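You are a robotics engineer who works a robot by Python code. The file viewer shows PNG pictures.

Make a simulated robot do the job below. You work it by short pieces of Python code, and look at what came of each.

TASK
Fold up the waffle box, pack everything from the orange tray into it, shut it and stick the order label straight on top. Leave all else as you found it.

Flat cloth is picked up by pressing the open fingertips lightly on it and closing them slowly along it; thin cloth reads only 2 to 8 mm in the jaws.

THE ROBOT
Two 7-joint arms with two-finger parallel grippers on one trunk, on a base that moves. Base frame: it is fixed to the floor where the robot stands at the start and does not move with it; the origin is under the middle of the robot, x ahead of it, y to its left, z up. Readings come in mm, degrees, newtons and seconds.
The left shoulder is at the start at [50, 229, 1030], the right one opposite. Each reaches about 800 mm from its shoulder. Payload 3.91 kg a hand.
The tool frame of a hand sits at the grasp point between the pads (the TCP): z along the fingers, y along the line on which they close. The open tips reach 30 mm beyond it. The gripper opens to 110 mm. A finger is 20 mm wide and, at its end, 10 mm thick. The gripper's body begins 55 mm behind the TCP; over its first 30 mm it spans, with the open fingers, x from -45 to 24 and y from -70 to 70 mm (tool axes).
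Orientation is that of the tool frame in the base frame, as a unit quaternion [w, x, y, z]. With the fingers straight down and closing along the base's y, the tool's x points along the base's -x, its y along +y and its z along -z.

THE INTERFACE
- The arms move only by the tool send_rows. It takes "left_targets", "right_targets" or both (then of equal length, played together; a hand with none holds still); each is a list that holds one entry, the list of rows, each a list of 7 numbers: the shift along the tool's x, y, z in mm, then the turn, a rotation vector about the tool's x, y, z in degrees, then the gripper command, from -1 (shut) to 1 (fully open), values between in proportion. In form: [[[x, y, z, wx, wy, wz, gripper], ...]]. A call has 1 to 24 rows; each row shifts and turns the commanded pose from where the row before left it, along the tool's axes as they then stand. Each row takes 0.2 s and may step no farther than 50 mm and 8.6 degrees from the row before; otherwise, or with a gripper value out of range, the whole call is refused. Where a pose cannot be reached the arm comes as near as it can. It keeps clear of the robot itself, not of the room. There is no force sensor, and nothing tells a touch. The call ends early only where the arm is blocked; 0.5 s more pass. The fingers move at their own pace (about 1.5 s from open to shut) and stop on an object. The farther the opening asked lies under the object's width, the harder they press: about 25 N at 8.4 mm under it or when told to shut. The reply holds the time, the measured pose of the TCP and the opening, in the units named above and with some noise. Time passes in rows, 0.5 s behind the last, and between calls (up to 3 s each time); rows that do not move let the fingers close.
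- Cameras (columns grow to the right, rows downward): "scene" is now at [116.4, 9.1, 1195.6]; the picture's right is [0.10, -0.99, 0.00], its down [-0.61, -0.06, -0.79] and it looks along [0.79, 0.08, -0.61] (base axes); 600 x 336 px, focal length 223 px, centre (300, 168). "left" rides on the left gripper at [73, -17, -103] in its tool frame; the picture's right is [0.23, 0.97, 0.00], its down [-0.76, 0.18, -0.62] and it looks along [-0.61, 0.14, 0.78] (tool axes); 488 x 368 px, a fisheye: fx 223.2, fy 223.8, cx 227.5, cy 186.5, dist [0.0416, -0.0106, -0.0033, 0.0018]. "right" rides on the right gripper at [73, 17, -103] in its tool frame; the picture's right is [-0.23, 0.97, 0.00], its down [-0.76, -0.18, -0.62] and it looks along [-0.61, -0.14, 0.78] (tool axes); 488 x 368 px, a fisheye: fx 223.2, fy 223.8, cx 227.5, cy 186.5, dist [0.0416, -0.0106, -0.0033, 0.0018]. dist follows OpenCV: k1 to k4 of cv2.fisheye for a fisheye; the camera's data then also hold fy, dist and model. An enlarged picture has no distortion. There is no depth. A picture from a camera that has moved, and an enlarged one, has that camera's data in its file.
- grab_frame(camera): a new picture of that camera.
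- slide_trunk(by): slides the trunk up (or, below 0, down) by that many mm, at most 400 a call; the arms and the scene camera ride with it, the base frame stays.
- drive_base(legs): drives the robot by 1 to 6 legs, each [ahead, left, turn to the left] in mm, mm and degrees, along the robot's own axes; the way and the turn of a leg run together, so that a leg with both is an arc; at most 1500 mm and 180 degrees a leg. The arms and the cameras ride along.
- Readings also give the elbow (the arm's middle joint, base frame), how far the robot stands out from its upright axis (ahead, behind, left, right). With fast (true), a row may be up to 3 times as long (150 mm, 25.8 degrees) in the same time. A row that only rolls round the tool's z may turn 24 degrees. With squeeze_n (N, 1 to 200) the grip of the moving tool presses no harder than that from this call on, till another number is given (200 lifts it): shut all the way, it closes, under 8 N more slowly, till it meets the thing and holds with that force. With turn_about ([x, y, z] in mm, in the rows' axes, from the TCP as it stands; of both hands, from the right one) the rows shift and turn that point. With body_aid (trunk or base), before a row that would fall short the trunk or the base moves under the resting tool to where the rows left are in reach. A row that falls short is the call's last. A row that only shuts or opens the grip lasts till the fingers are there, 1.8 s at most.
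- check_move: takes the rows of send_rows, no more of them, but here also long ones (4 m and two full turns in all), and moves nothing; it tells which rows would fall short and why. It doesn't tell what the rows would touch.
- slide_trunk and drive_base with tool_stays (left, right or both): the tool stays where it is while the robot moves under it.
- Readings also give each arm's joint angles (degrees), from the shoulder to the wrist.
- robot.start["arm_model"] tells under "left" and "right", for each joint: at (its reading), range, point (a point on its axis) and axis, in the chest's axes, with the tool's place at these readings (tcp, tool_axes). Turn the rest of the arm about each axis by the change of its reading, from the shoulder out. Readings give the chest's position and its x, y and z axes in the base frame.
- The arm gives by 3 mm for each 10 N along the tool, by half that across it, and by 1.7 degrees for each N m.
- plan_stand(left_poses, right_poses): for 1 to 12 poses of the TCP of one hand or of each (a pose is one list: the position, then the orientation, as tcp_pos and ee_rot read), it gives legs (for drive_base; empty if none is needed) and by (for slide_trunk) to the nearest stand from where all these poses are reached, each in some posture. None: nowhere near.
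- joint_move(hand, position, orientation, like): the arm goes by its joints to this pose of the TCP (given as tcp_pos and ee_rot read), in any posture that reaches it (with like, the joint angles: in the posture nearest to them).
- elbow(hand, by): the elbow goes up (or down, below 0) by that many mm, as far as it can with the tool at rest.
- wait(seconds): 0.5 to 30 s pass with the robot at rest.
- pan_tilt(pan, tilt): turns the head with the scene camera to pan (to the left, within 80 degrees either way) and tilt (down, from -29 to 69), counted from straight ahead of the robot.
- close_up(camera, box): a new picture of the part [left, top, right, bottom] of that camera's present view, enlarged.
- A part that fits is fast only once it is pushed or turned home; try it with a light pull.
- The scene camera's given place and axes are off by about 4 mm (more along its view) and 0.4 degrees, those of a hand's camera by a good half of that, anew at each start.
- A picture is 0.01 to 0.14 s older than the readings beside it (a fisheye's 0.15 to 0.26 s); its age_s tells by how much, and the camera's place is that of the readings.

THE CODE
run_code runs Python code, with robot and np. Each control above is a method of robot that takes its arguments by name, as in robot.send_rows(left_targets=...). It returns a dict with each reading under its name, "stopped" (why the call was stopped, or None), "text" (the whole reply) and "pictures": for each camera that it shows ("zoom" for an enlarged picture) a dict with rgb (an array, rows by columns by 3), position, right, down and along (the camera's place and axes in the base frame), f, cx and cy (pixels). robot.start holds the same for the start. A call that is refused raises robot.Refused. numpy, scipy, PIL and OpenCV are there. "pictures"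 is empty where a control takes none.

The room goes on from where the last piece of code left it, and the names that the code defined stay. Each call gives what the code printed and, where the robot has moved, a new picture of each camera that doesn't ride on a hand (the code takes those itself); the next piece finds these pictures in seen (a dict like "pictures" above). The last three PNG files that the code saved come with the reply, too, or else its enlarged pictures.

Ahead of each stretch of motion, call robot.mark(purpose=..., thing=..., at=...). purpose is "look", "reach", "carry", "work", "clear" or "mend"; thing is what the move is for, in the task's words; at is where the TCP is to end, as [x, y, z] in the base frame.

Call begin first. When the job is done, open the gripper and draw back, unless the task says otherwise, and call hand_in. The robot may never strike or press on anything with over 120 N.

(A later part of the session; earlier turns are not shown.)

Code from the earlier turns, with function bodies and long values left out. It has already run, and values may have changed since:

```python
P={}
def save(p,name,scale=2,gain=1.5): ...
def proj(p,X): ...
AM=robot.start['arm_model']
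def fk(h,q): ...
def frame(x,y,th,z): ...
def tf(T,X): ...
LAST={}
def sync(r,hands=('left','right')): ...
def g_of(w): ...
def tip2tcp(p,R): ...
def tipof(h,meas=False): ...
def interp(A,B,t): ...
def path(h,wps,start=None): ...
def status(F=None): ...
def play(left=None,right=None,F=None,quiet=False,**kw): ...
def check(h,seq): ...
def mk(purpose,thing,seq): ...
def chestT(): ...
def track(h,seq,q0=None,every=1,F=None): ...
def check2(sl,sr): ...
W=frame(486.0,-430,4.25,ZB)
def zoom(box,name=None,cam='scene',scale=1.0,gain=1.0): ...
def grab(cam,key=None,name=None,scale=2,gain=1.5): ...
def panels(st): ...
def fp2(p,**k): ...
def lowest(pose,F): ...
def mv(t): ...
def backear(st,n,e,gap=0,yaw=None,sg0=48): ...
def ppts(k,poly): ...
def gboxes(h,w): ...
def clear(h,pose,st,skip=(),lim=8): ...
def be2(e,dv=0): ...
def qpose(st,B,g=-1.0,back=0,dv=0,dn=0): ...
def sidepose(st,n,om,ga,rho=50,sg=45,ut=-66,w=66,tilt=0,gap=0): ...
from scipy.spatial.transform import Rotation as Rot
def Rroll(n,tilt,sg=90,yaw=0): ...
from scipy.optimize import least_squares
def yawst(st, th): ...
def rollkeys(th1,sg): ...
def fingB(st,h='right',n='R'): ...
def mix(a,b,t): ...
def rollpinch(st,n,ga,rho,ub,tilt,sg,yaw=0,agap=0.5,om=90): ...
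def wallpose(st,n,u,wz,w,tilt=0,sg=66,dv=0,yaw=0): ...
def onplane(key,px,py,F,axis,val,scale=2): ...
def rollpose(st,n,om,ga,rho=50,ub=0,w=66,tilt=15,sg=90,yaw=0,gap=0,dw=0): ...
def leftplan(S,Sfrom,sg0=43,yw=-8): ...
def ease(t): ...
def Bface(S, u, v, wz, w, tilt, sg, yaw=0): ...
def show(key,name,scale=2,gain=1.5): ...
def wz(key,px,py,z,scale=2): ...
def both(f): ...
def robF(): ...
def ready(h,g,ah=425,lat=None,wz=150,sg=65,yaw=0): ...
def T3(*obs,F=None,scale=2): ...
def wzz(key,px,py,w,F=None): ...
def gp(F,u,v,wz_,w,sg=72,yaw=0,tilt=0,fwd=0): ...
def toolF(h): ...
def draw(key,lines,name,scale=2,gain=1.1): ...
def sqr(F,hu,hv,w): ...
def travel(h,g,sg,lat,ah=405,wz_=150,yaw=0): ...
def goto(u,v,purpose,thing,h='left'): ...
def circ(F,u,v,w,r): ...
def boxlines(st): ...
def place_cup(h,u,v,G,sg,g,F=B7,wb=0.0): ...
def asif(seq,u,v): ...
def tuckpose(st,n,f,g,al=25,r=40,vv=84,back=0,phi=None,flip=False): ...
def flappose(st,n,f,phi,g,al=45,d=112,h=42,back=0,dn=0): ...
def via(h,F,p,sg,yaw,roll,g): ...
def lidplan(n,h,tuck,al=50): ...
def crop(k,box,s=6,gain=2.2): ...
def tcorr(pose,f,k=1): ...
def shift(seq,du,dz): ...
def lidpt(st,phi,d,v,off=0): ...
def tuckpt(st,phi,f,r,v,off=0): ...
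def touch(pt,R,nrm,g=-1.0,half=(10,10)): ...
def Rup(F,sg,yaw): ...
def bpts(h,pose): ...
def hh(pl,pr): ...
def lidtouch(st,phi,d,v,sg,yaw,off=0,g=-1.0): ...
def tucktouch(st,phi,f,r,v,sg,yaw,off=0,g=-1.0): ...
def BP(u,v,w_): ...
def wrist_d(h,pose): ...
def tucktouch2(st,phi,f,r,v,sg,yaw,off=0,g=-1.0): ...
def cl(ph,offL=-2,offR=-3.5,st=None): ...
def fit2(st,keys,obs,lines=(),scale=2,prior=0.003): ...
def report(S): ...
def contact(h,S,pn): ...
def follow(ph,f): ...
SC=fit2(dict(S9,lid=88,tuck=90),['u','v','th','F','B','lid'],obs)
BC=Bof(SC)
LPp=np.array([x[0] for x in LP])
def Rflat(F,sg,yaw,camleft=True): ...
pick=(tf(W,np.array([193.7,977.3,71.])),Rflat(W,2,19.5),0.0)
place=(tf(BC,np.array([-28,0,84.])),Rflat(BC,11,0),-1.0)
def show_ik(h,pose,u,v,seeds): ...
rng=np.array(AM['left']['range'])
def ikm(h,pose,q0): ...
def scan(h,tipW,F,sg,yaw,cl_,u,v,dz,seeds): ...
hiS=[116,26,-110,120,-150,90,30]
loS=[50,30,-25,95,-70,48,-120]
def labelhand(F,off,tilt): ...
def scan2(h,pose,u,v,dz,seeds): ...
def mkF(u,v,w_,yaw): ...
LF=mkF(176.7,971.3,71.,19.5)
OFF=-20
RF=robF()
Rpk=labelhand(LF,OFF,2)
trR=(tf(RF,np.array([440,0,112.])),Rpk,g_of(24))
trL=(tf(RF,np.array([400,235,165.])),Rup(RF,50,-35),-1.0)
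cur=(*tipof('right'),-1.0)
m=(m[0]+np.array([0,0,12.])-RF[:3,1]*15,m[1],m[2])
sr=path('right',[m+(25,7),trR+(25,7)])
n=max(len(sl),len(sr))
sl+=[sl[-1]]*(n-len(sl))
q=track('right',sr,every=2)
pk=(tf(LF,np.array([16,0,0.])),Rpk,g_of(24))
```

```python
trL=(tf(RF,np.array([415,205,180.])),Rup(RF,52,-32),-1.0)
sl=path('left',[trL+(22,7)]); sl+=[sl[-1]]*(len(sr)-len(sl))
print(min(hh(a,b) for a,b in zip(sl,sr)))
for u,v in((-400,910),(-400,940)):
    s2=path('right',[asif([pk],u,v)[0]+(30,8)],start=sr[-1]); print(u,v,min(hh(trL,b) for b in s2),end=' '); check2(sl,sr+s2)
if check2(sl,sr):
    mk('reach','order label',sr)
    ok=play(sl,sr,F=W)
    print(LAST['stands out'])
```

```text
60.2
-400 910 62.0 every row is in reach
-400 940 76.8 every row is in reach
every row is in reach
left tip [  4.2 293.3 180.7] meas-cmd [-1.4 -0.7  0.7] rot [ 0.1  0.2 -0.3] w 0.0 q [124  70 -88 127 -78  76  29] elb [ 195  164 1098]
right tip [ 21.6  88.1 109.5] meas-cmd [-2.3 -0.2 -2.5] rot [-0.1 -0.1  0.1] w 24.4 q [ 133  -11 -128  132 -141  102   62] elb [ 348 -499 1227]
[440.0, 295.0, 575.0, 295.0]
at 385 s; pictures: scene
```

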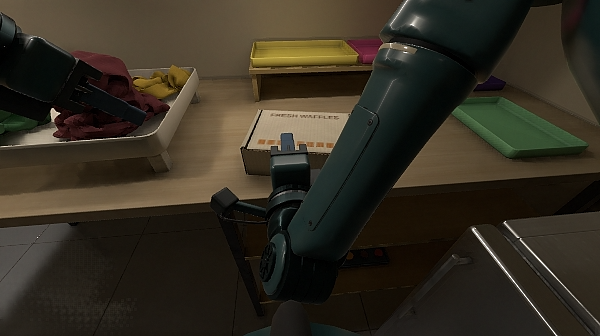

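```python
goto(-404,930,'reach','order label',h='right')
status(W)
grab('scene','s221'); grab('right','r221')
c=P['s221']; uv=proj(c,tf(W,LPp)); print(uv.round())
cx,cy=uv.mean(0)
P['z221']=zoom([int(cx-50),int(cy-30),int(cx+50),int(cy+30)],None,'scene')
draw('z221',[tf(W,LPp[[0,1,2,3,0]])],'a.png',2,1.3)
save(P['r221'],'b.png',2,1.4)
```

```text
None [14.9, 471.6, 2.3] 392.9 [-403.  934.    0.] 0.0 24.4
left tip [  15.8 1122.   180.8] meas-cmd [0. 0. 0.] rot [0. 0. 0.] w 0.0 q [124  70 -88 126 -78  76  29] elb [ 144  989 1102]
right tip [ 34.6 916.9 109.5] meas-cmd [0. 0. 0.] rot [0. 0. 0.] w 24.4 q [ 133  -11 -128  132 -141  102   62] elb [ 300  327 1227]
[[246. 124.]
 [272. 118.]
 [260. 102.]
 [237. 107.]]
at 393 s; pictures: scene, a.png, b.png
```

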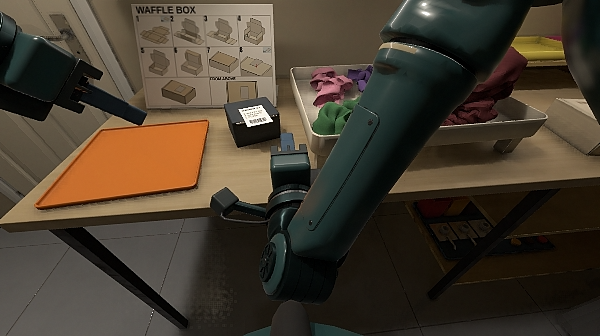

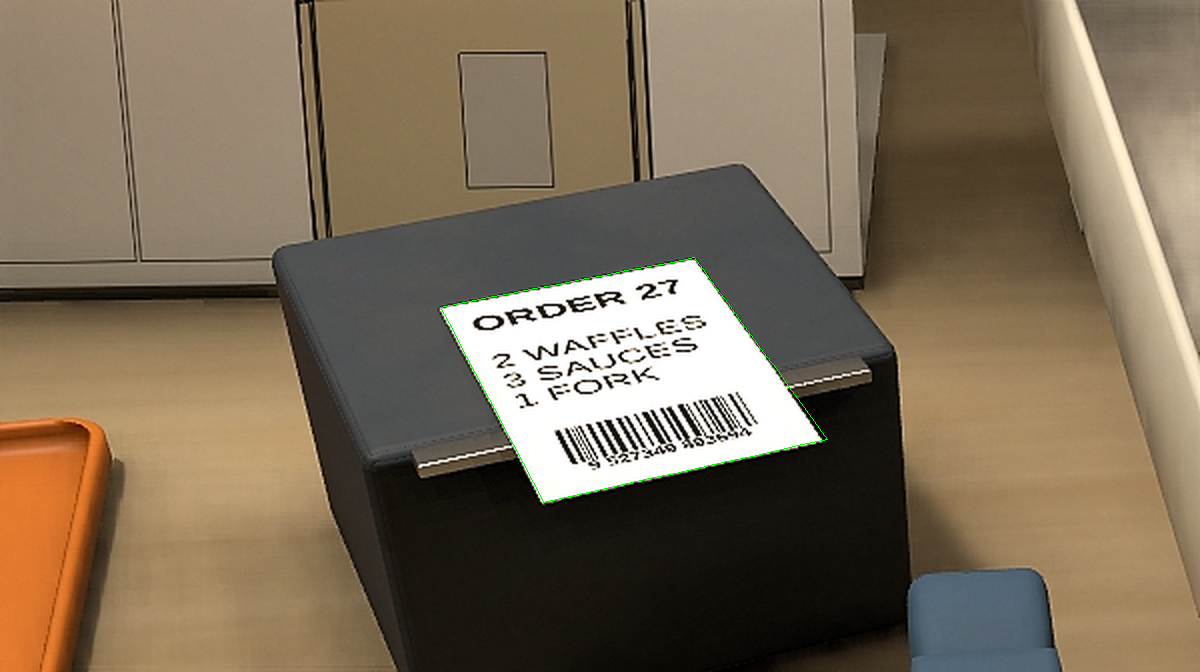

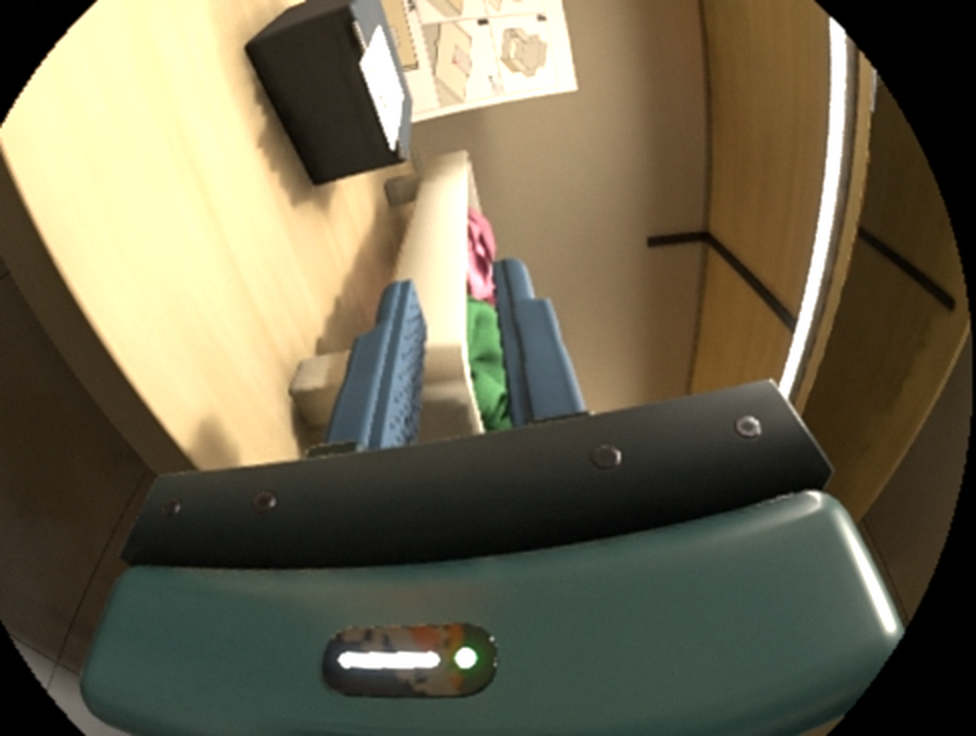

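```python
P['zs']=zoom([195,42,285,112],'a.png','scene',2,1.5)
P['zr221']=zoom([160,0,230,85],'b.png','right',2,0.9)
draw('zr221',[tf(W,LPp[[0,1,2,3,0]])],'c.png',2,0.9)
```

```text
at 393 s; pictures: a.png, b.png, c.png
```

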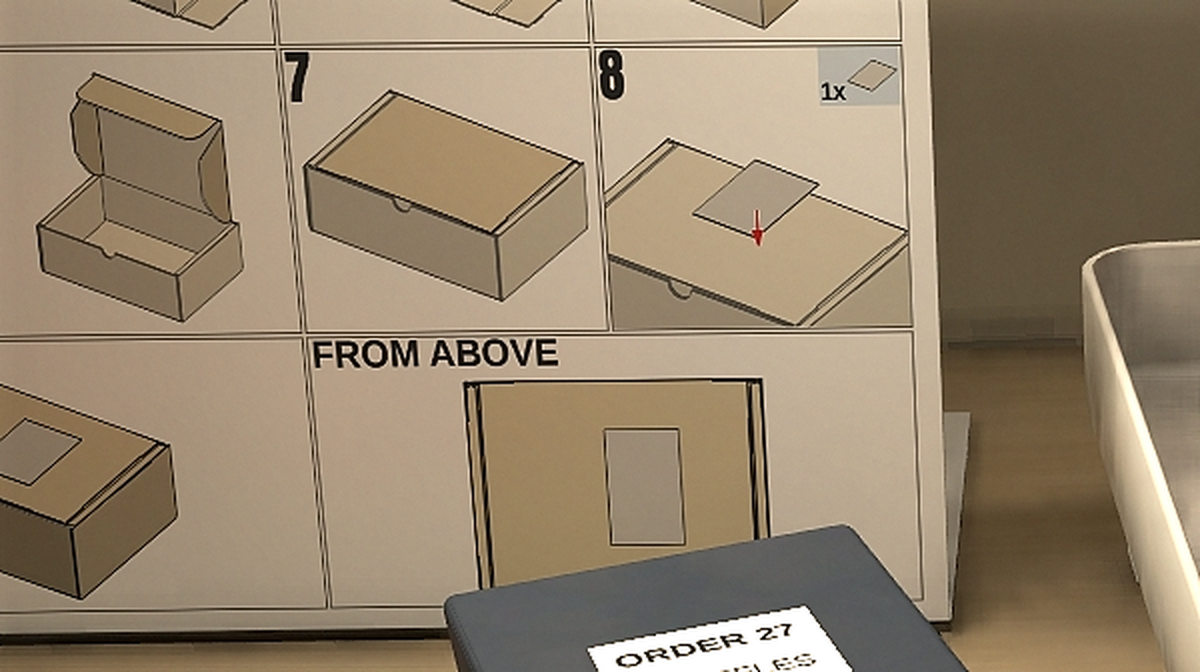

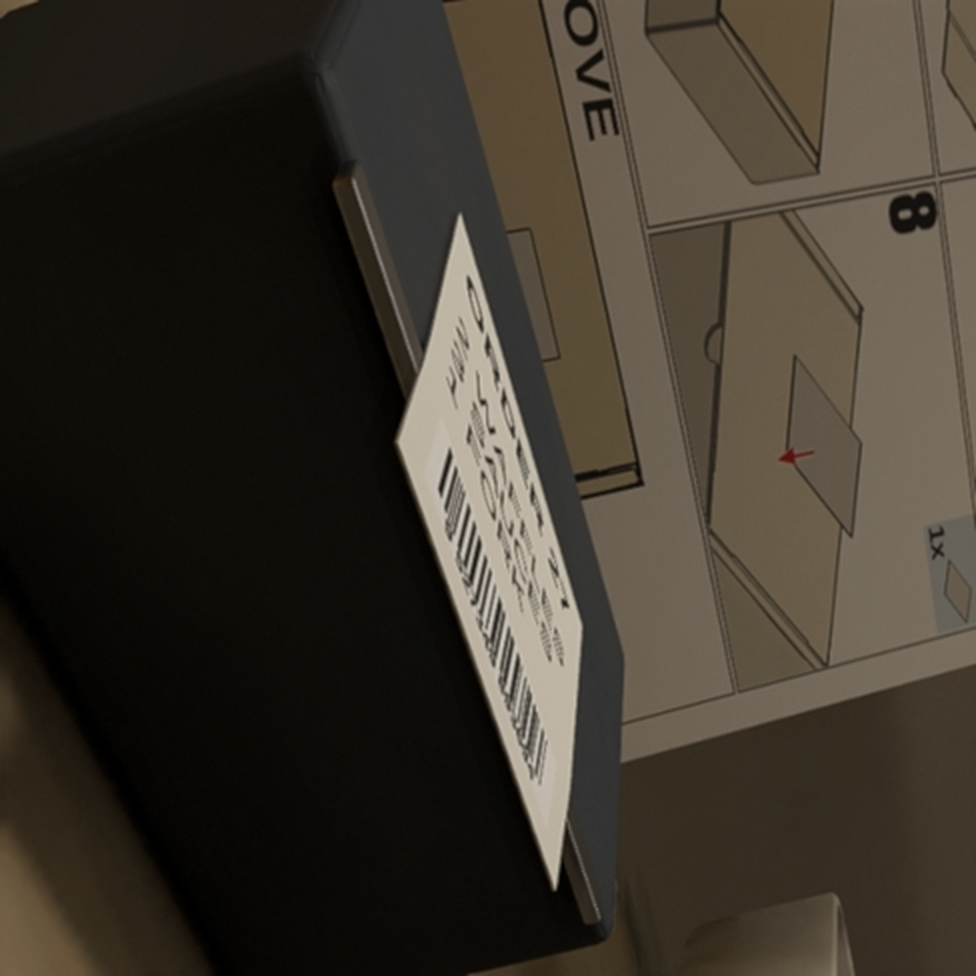

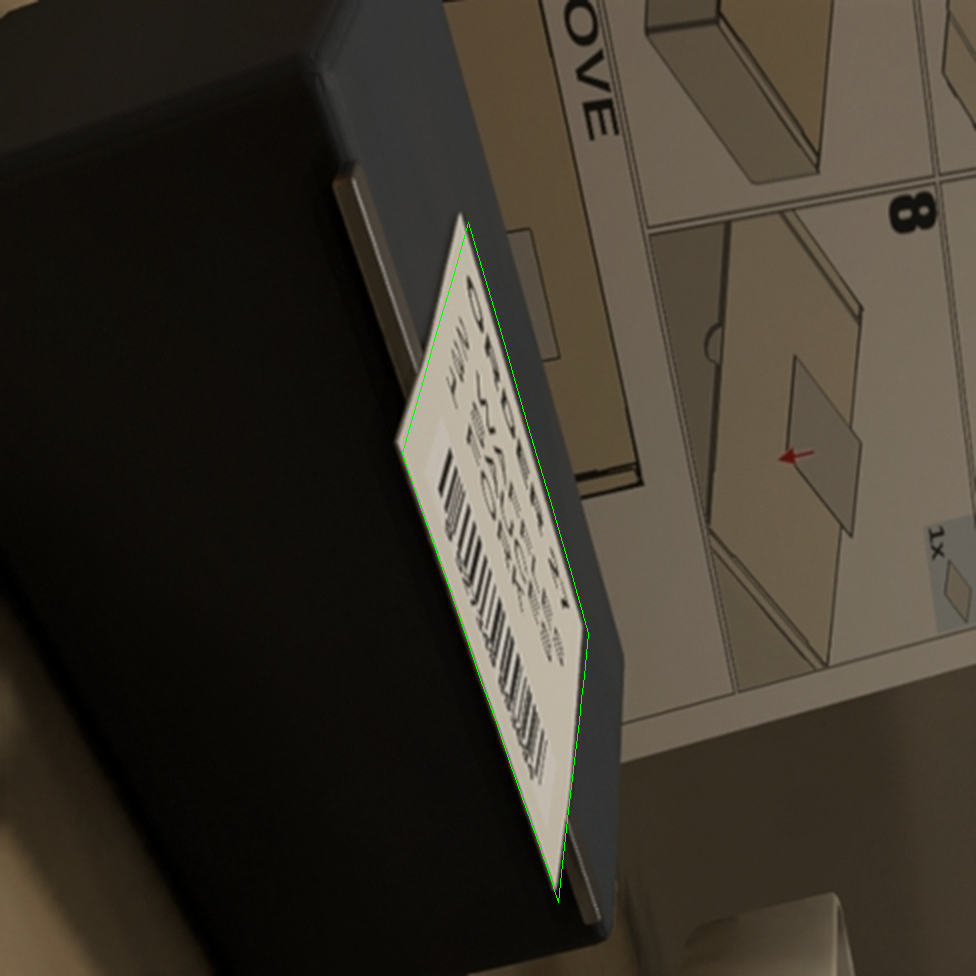

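```python
sc=[(543,502),(826,439),(696,259),(440,308)]; rc=[(397,441),(555,888),(582,626),(460,212)]
old=[(696,392),(895,342),(697,197),(514,236)]
LP2=np.array([T3(('z221',*a),('zr221',*b),F=W)[0] for a,b in zip(sc,rc)]); print(LP2)
LP3=np.array([T3(('z221',*a),('zr221',*b),('z88',*c),F=W)[0] for a,b,c in zip(sc,rc,old)]); print(LP3)
for L in(LP2,LP3):
    ax=(L[2]+L[3]-L[0]-L[1])/2; print([round(np.linalg.norm(L[i]-L[(i+1)%4]),1) for i in range(4)],'yaw',np.degrees(np.arctan2(ax[1],ax[0])).round(2),'slope',np.degrees(np.arctan2(ax[2],np.hypot(*ax[:2]))).round(2))
L=LP2; c=(L[0]+L[1])/2; ax=(L[2]+L[3]-L[0]-L[1])/2
LF=mkF(*c,np.degrees(np.arctan2(ax[1],ax[0]))); LFi=np.linalg.inv(LF)
print('lip top front L',T3(('z221',418,465),('zr221',352,179),F=LF),'R',T3(('z221',872,370),('zr221',597,918),F=LF))
print('lip bottom front L',T3(('z221',420,477),('zr221',333,184),F=LF))
print('printer front top R',T3(('z221',895,352),('zr221',608,935),F=LF))
```

```text
[[ 168.1 1001.1   70.2]
 [ 189.4  943.4   69.8]
 [ 273.3  972.9   71.6]
 [ 253.  1030.3   71.9]]
[[ 165.7 1000.7   71.1]
 [ 186.2  943.3   70.9]
 [ 270.3  972.6   72.6]
 [ 249.9 1029.6   73. ]]
[np.float64(61.5), np.float64(89.0), np.float64(60.9), np.float64(89.8)] yaw 19.18 slope 1.12
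[np.float64(61.0), np.float64(89.1), np.float64(60.5), np.float64(89.0)] yaw 19.08 slope 1.16
lip top front L (array([24. , 50.6,  0.5]), [0.4, 0.4]) R (array([ 24.7, -50.4,  -0.2]), [0.6, 0.6])
lip bottom front L (array([23.3, 50.8, -1.9]), [0.4, 0.4])
printer front top R (array([ 32.1, -58.4,  -0.9]), [0.9, 0.9])
at 393 s; pictures: none, as the robot has not moved
```

```python
Rpk=labelhand(LF,OFF,1.5)
pk=(tf(LF,np.array([15.5,0,1.5])),Rpk,g_of(24))
pre=(pk[0]-Rpk[:,2]*42,Rpk,g_of(24))
sr=path('right',[(pre[0]-Rpk[:,2]*22+np.array([0,0,6.]),Rpk,g_of(24),30),pre+(14,)])
s2=path('right',[pk+(12,)],start=sr[-1])
check('right',sr+s2); track('right',sr+s2,every=3); print(lowest(pk,W), hh(tipof('left')+(-1.0,),pk))
mk('reach','order label',s2)
ok=play(None,sr+[sr[-1]],F=LF)
grab('right','r222'); P['zr222']=zoom([180,40,290,170],None,'right')
Lw=tf(W,LP2[[0,1,2,3,0]])
draw('zr222',[Lw],'a.png',2,1.0); save(P['r222'],'b.png',2,1.2)
```

```text
right every row is in reach
0 0.0 [ 131  -13 -130  126 -142   99   60] elb [-125  779  363] wr [-162  934  109]
3 0.0 [ 123  -18 -135  106 -145   89   55] elb [-109  804  326] wr [-90 981  85]
6 0.0 [ 121  -18 -138  100 -147   84   54] elb [-101  802  315] wr [-58 981  78]
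9 0.0 [ 119  -17 -140   93 -149   79   53] elb [-96 799 306] wr [-27 981  77]
(np.float64(49.4), np.float64(11.4)) 74.3
left tip [-104.8  194.6  110.8] meas-cmd [-0.1 -0.4  0. ] rot [0. 0. 0.] w 0.0 q [123  70 -88 127 -78  76  29] elb [ 144  990 1104]
right tip [-23.6  15.1   3.4] meas-cmd [0.4 0.8 0.9] rot [0.3 0.  0.1] w 24.4 q [ 117  -14 -134  102 -151   89   50] elb [ 340  346 1157]
at 394 s; pictures: scene, a.png, b.png
```

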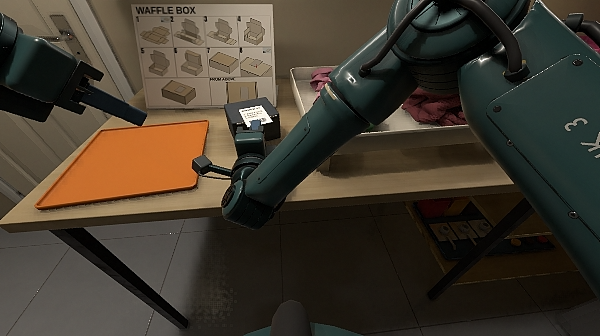

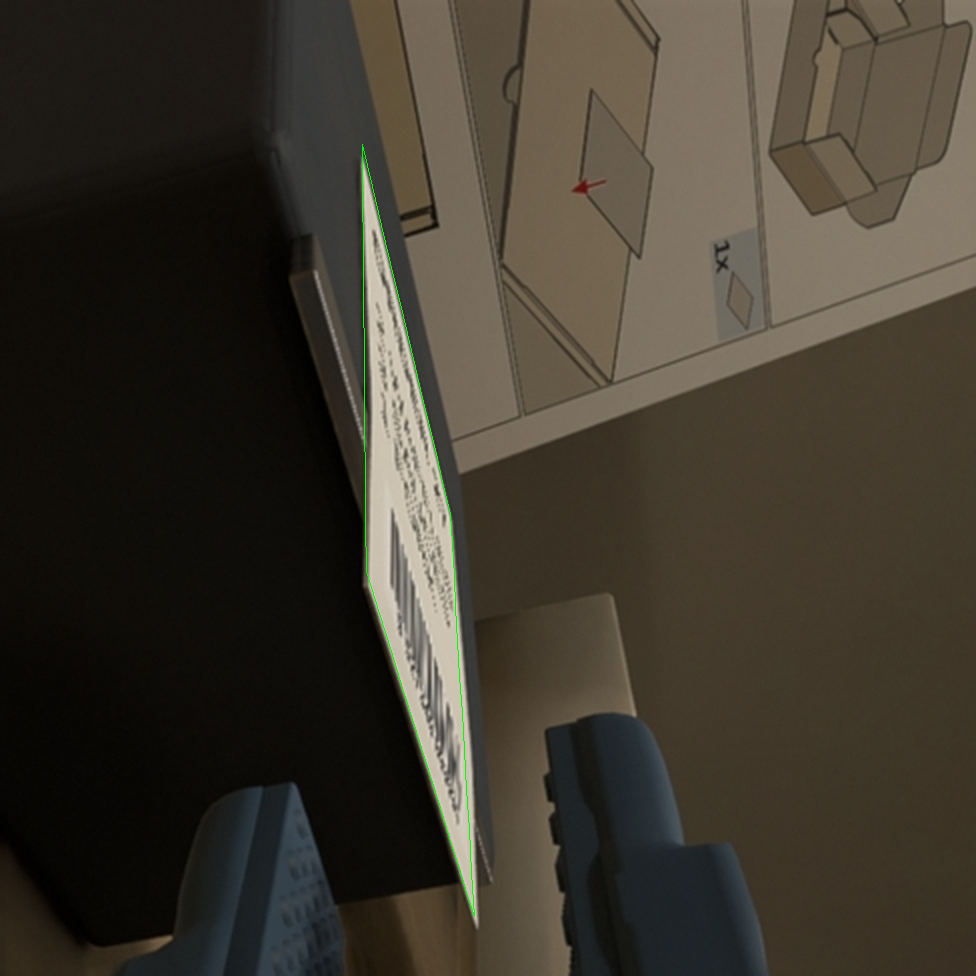

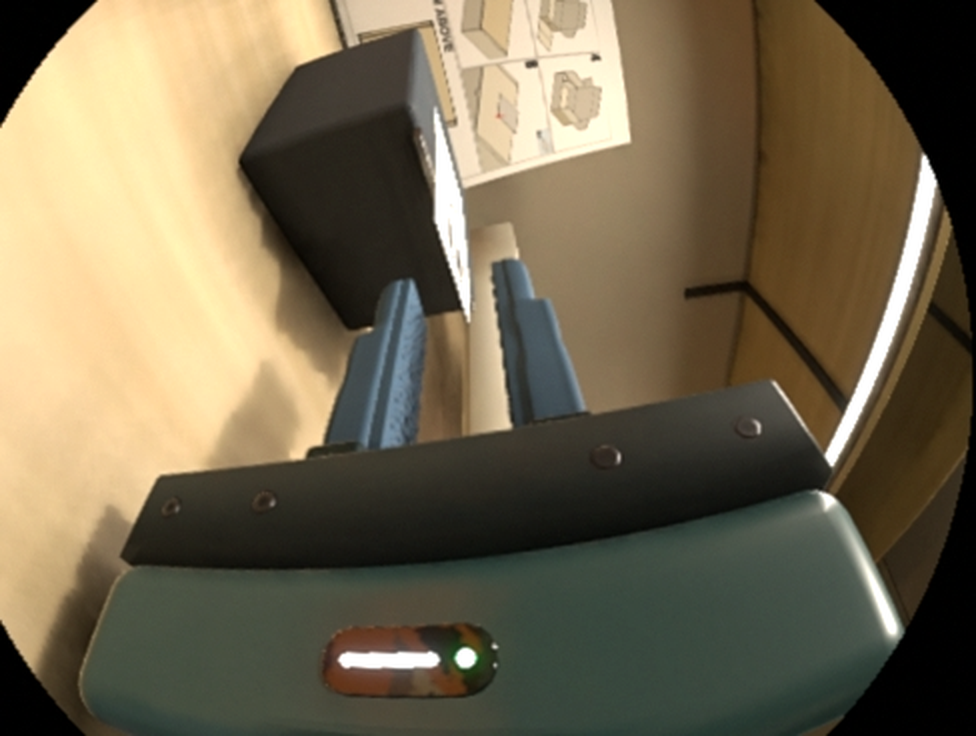

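```python
pk=(tf(LF,np.array([15.0,-0.5,1.8])),Rpk,g_of(24))
s2=path('right',[(pk[0],Rpk,g_of(16),12)])
ok=play(None,s2+[s2[-1]],F=LF)
grab('right','r223'); P['zr223']=zoom([180,70,290,200],None,'right')
P['z223']=zoom([int(cx-50),int(cy-30),int(cx+50),int(cy+30)],None,'scene')
draw('zr223',[Lw],'a.png',2,1.2); draw('z223',[Lw],'b.png',2,1.3)
```

```text
left tip [-104.8  194.5  110.8] meas-cmd [-0.1 -0.5  0. ] rot [0. 0. 0.] w 0.0 q [124  70 -88 126 -78  76  29] elb [ 146  989 1100]
right tip [14.2 -1.3  3.1] meas-cmd [-0.8 -0.8  1.3] rot [ 0.3  0.1 -0. ] w 16.2 q [ 115  -12 -135   94 -154   82   47] elb [ 348  333 1142]
at 396 s; pictures: scene, a.png, b.png
```

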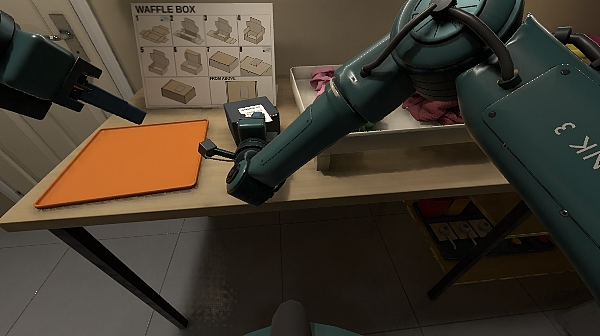

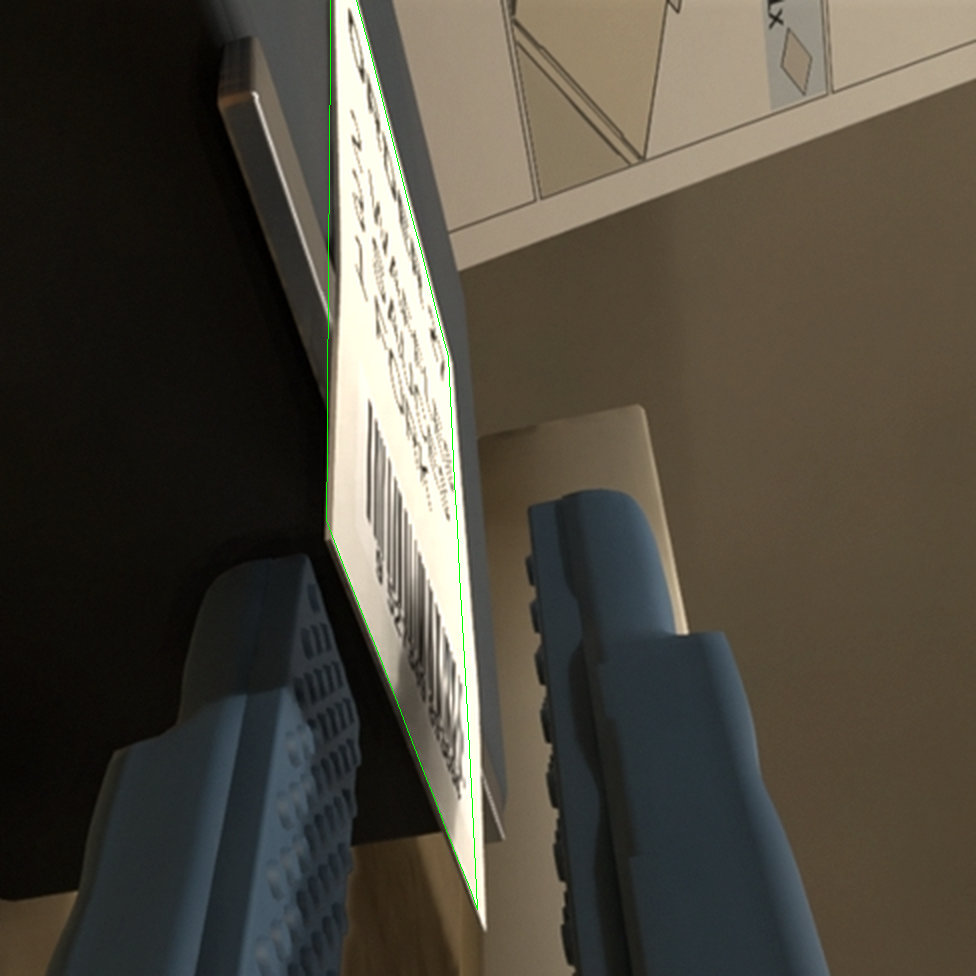

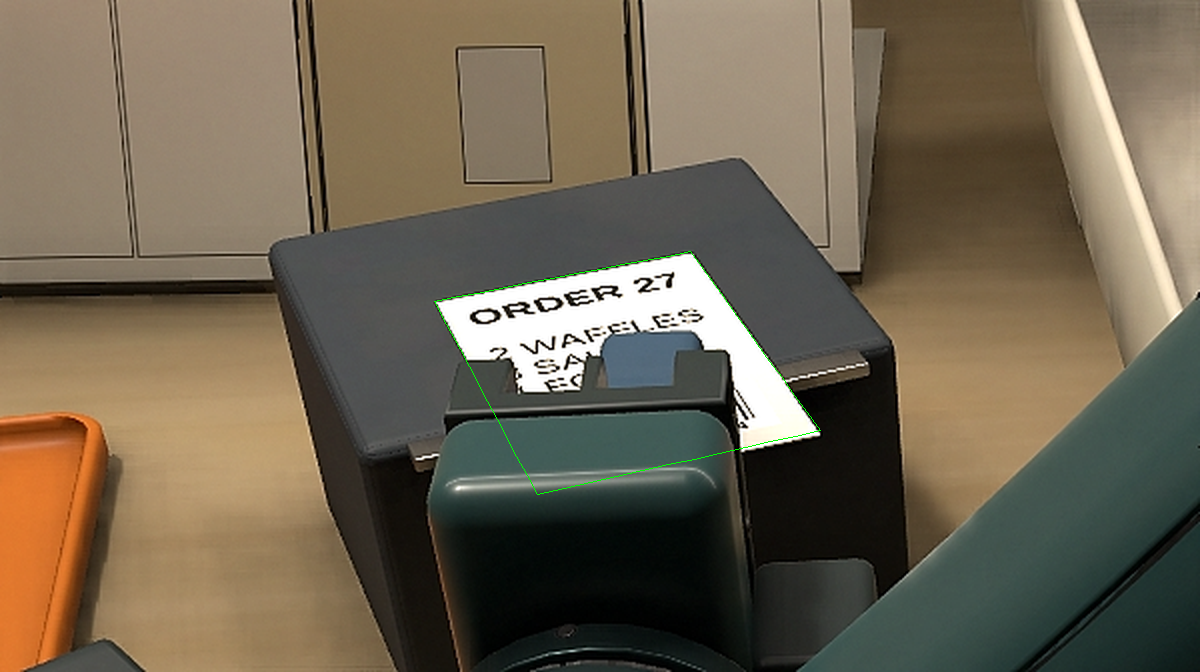

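```python
t,R=tipof('right')
ok=play(None,[(t,R,-1.0)],F=LF)
grab('right','r224a'); P['zr224a']=zoom([180,50,290,200],None,'right')
sr=[(t+LF[:3,:3]@np.array(d),R,-1.0) for d in([-1,0,3],[-4,0,8],[-10,0,14],[-10,0,14])]
mk('carry','order label',[(tf(BC,np.array([-30,0,86.])),labelhand(BC,OFF,13))])
ok=play(None,sr,F=LF)
P['zr224']=zoom([180,50,290,200],None,'right')
P['z224']=zoom([int(cx-50),int(cy-30),int(cx+50),int(cy+30)],None,'scene')
draw('zr224a',[Lw],'a.png',2,1.2); draw('zr224',[Lw],'b.png',2,1.2); draw('z224',[Lw],'c.png',2,1.3)
```

```text
left tip [-104.8  194.6  110.9] meas-cmd [-0.1 -0.4  0.1] rot [0. 0. 0.] w 0.0 q [124  70 -88 126 -78  76  29] elb [ 145  989 1099]
right tip [14.2 -1.2  3.3] meas-cmd [-0.8 -0.7  1.5] rot [ 0.2 -0.   0.1] w 0.2 q [ 115  -12 -135   94 -154   82   46] elb [ 345  336 1144]
left tip [-104.7  194.6  110.8] meas-cmd [-0.  -0.4 -0. ] rot [ 0.1  0.1 -0. ] w 0.0 q [124  70 -88 126 -78  76  29] elb [ 145  989 1099]
right tip [ 4.8 -0.3 15.8] meas-cmd [-0.2  0.2 -0. ] rot [ 0.3  0.3 -0. ] w 0.2 q [ 118  -11 -133   97 -153   84   46] elb [ 344  328 1154]
at 398 s; pictures: scene, a.png, b.png, c.png
```

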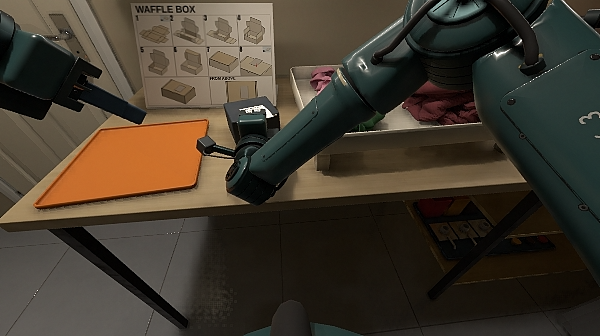

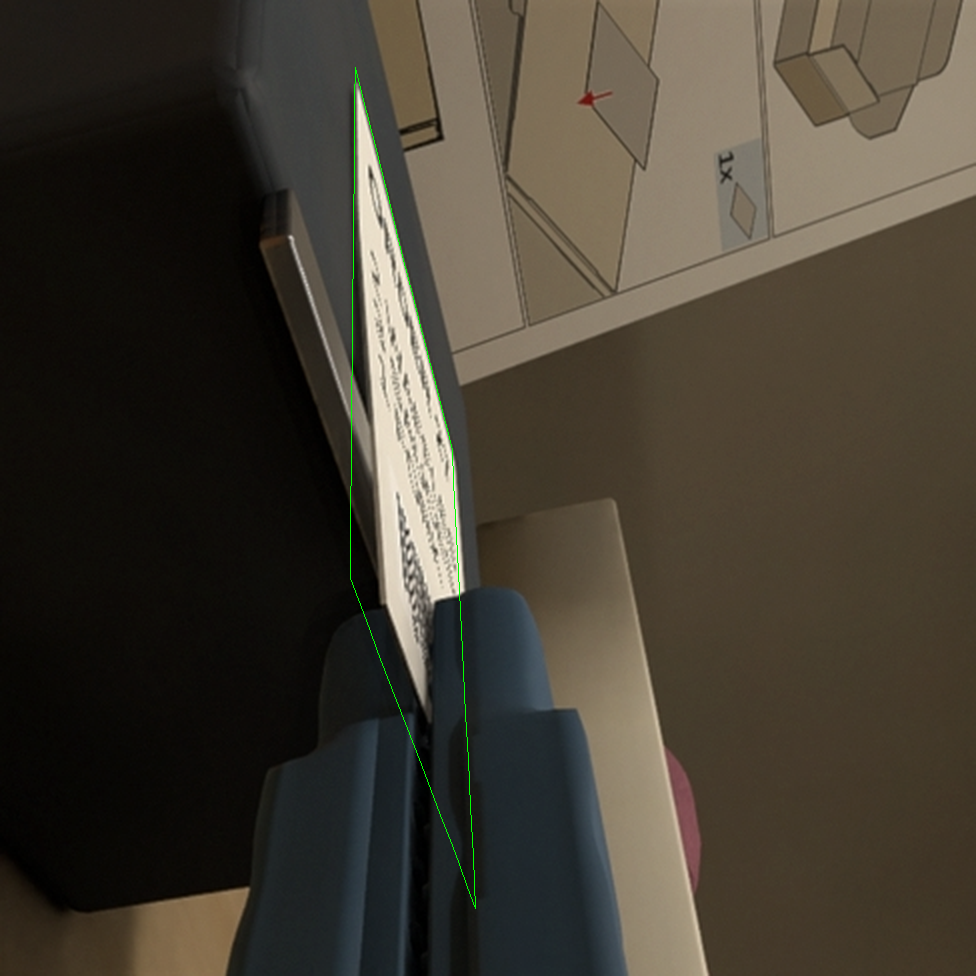

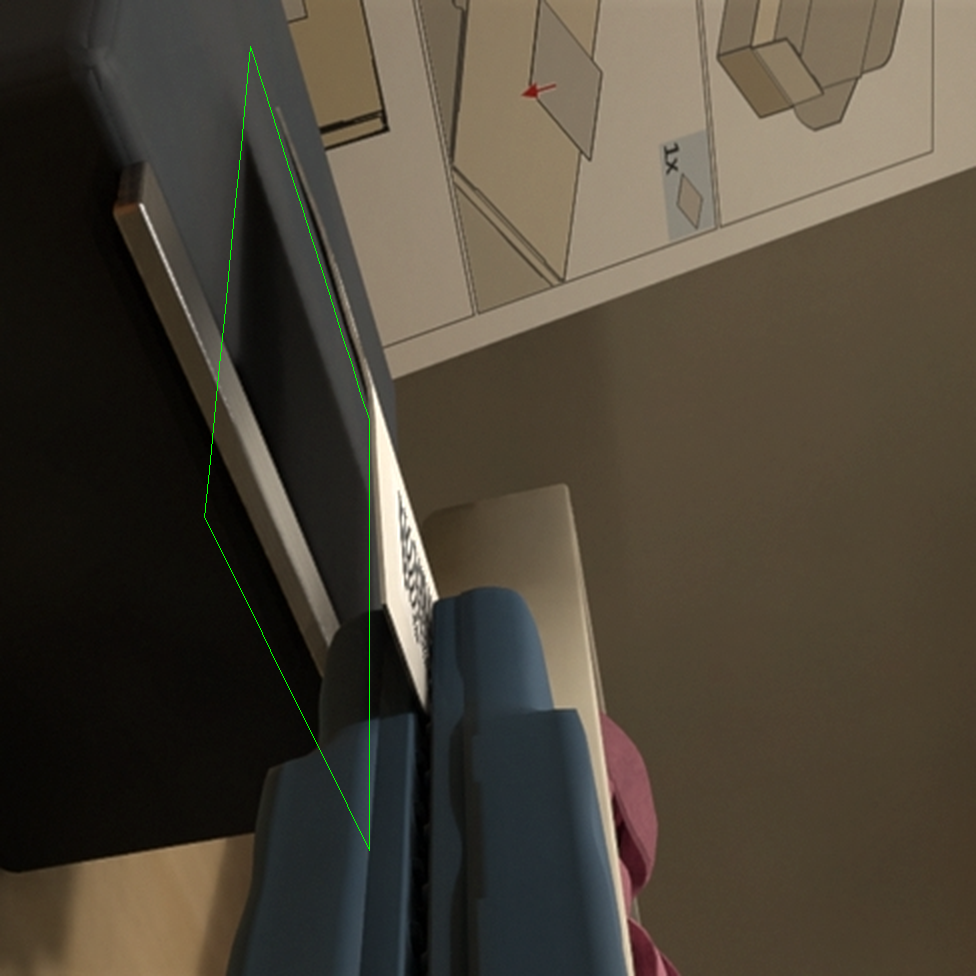

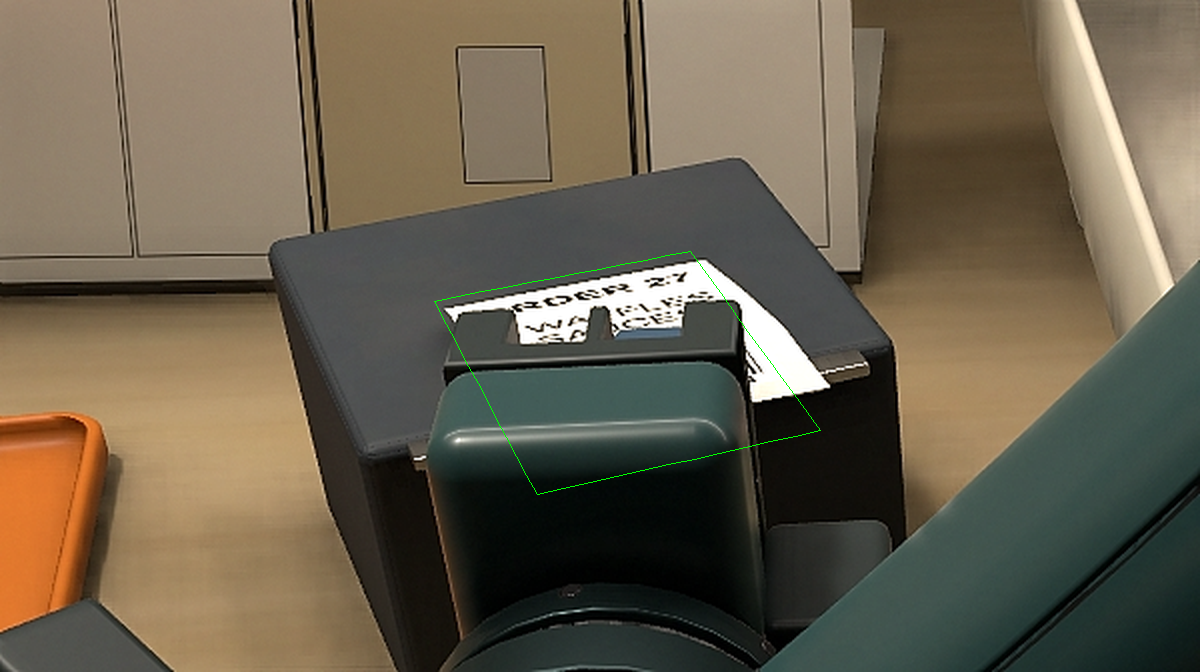

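```python
RF=robF()
TIL=8
Rpl=labelhand(BC,OFF,TIL)
trR=(tf(RF,np.array([418,-75,172.])),Rpl,-1.0)
t,R=tipof('right')
wps=[(t+LF[:3,:3]@np.array([-12,0,26.]),R,-1.0,15),(t+LF[:3,:3]@np.array([-60,4,56.]),interp((t,R,-1),trR,0.25)[1],-1.0,28,7),trR+(30,7)]
sr=path('right',wps); print(len(sr))
pc=(tf(BC,np.array([-32,0,88.])),labelhand(BC,OFF,13),-1.0)
s2=path('right',[asif([pc],-416,135)[0]+(30,8)],start=sr[-1])
check('right',sr+s2); track('right',sr+s2,every=3); print(min(hh(tipof('left')+(-1.0,),p) for p in sr))
```

```text
11
right every row is in reach
0 0.0 [ 119  -10 -132   99 -152   84   46] elb [-89 763 312] wr [-42 975 104]
3 0.0 [ 125   -9 -126  105 -143   91   43] elb [-104  759  340] wr [-77 984 141]
6 0.0 [ 129   -7 -120  114 -130  103   43] elb [-117  748  362] wr [-123  979  170]
9 0.0 [ 133   -3 -114  123 -116  114   48] elb [-128  728  379] wr [-164  962  193]
12 0.0 [ 132   -4 -120  119 -115  109   49] elb [-125  734  374] wr [-133  959  174]
15 0.0 [ 124   -6 -128  107 -121  100   45] elb [-99 742 336] wr [-69 963 135]
30.4
at 398 s; pictures: scene
```

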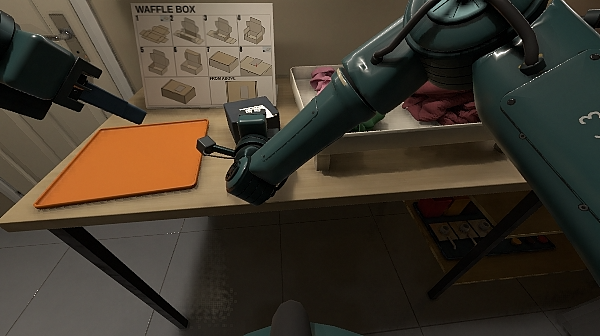

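```python
trR=(tf(RF,np.array([422,-70,170.])),interp((t,R,-1),(t,Rpl,-1),0.6)[1],-1.0)
wps=[(t+LF[:3,:3]@np.array([-12,-1,24.]),R,-1.0,14),(t+LF[:3,:3]@np.array([-62,-8,54.]),interp((t,R,-1),trR,0.25)[1],-1.0,28,7),trR+(30,7)]
sr=path('right',wps); check('right',sr); print(min(hh(tipof('left')+(-1.0,),p) for p in sr))
ok=play(None,sr+[sr[-1]],F=W)
grab('right','r225'); grab('left','l225'); grab('scene','s225')
save(P['r225'],'a.png',2,1.2); save(P['l225'],'b.png',2,1.3); save(P['s225'],'c.png',2,1.6)
```

```text
right every row is in reach
46.2
left tip [  15.9 1121.6  180.8] meas-cmd [ 0.1 -0.4  0. ] rot [0. 0. 0.] w 0.0 q [123  70 -88 127 -78  76  29] elb [ 143  990 1100]
right tip [ 15.5 849.9 171.4] meas-cmd [-0.9  0.2  1.4] rot [ 0.2 -0.2  0.2] w 0.2 q [ 145   -4 -120  134 -116  102   57] elb [ 255  288 1278]
at 401 s; pictures: scene, a.png, b.png, c.png
```

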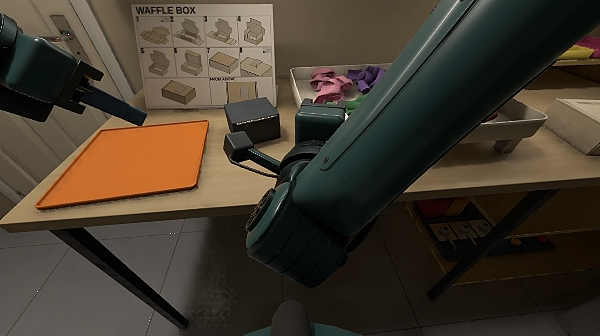

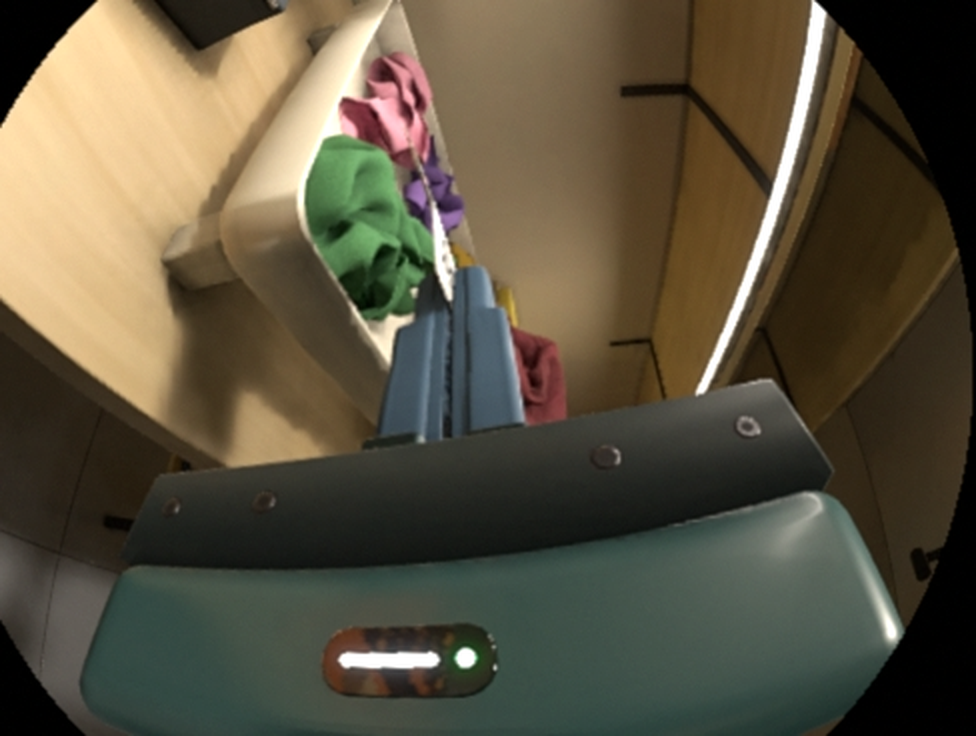

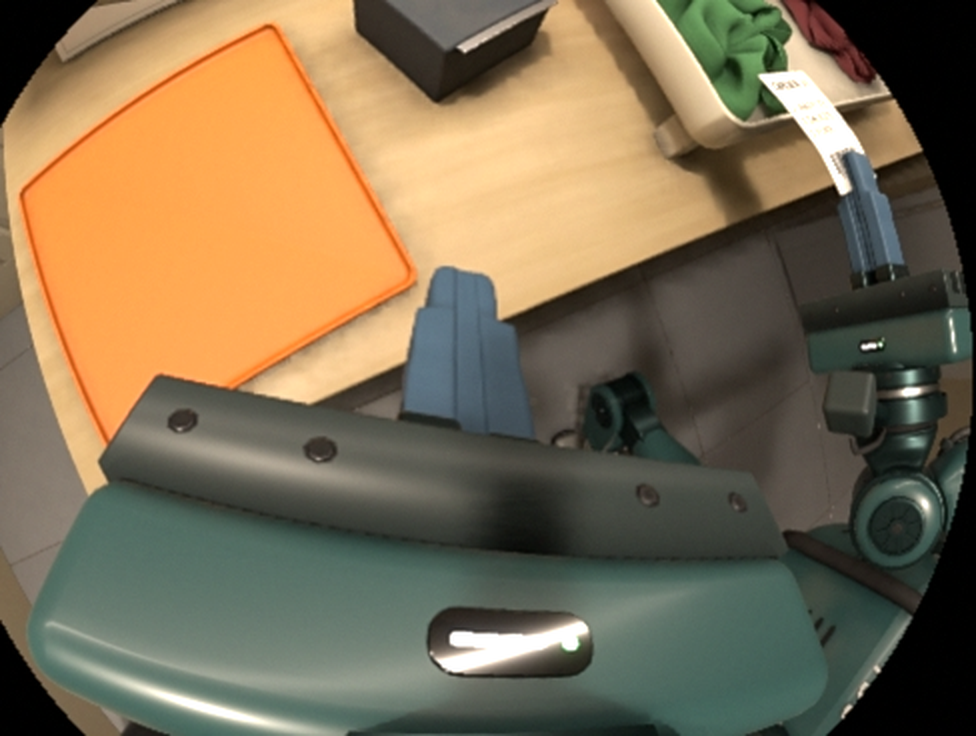

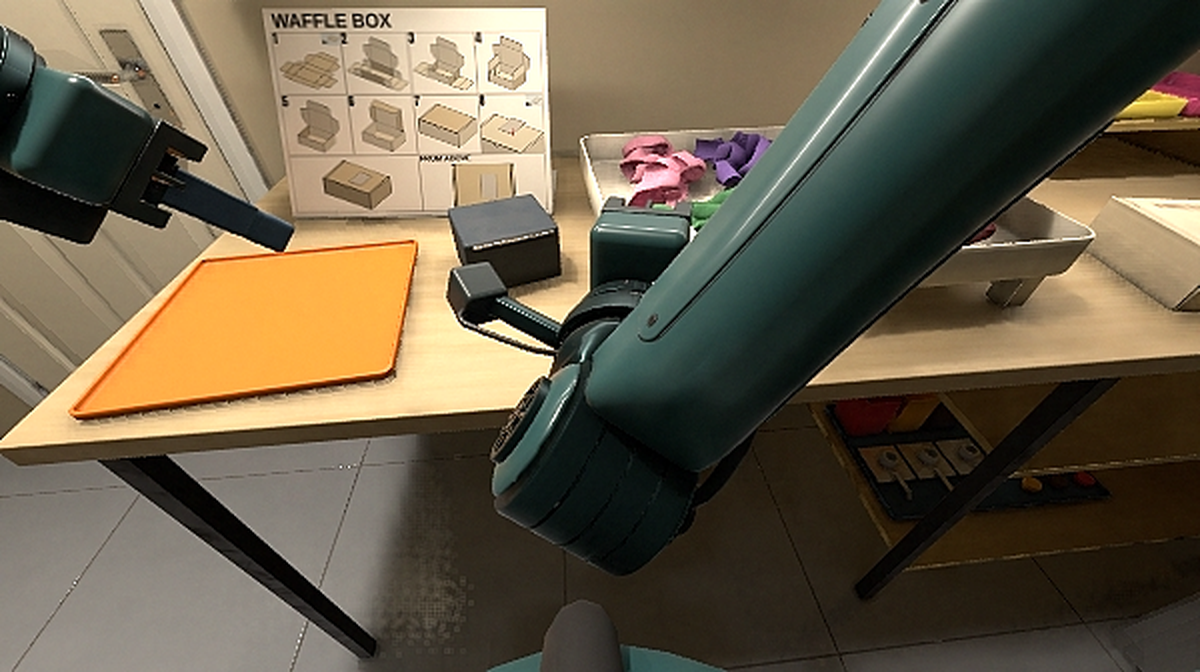

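```python
P['zl225']=zoom([370,25,450,110],'a.png','left',2,1.0); P['zr225']=zoom([180,55,270,170],'b.png','right',2,1.4)
```

```text
at 401 s; pictures: a.png, b.png
```

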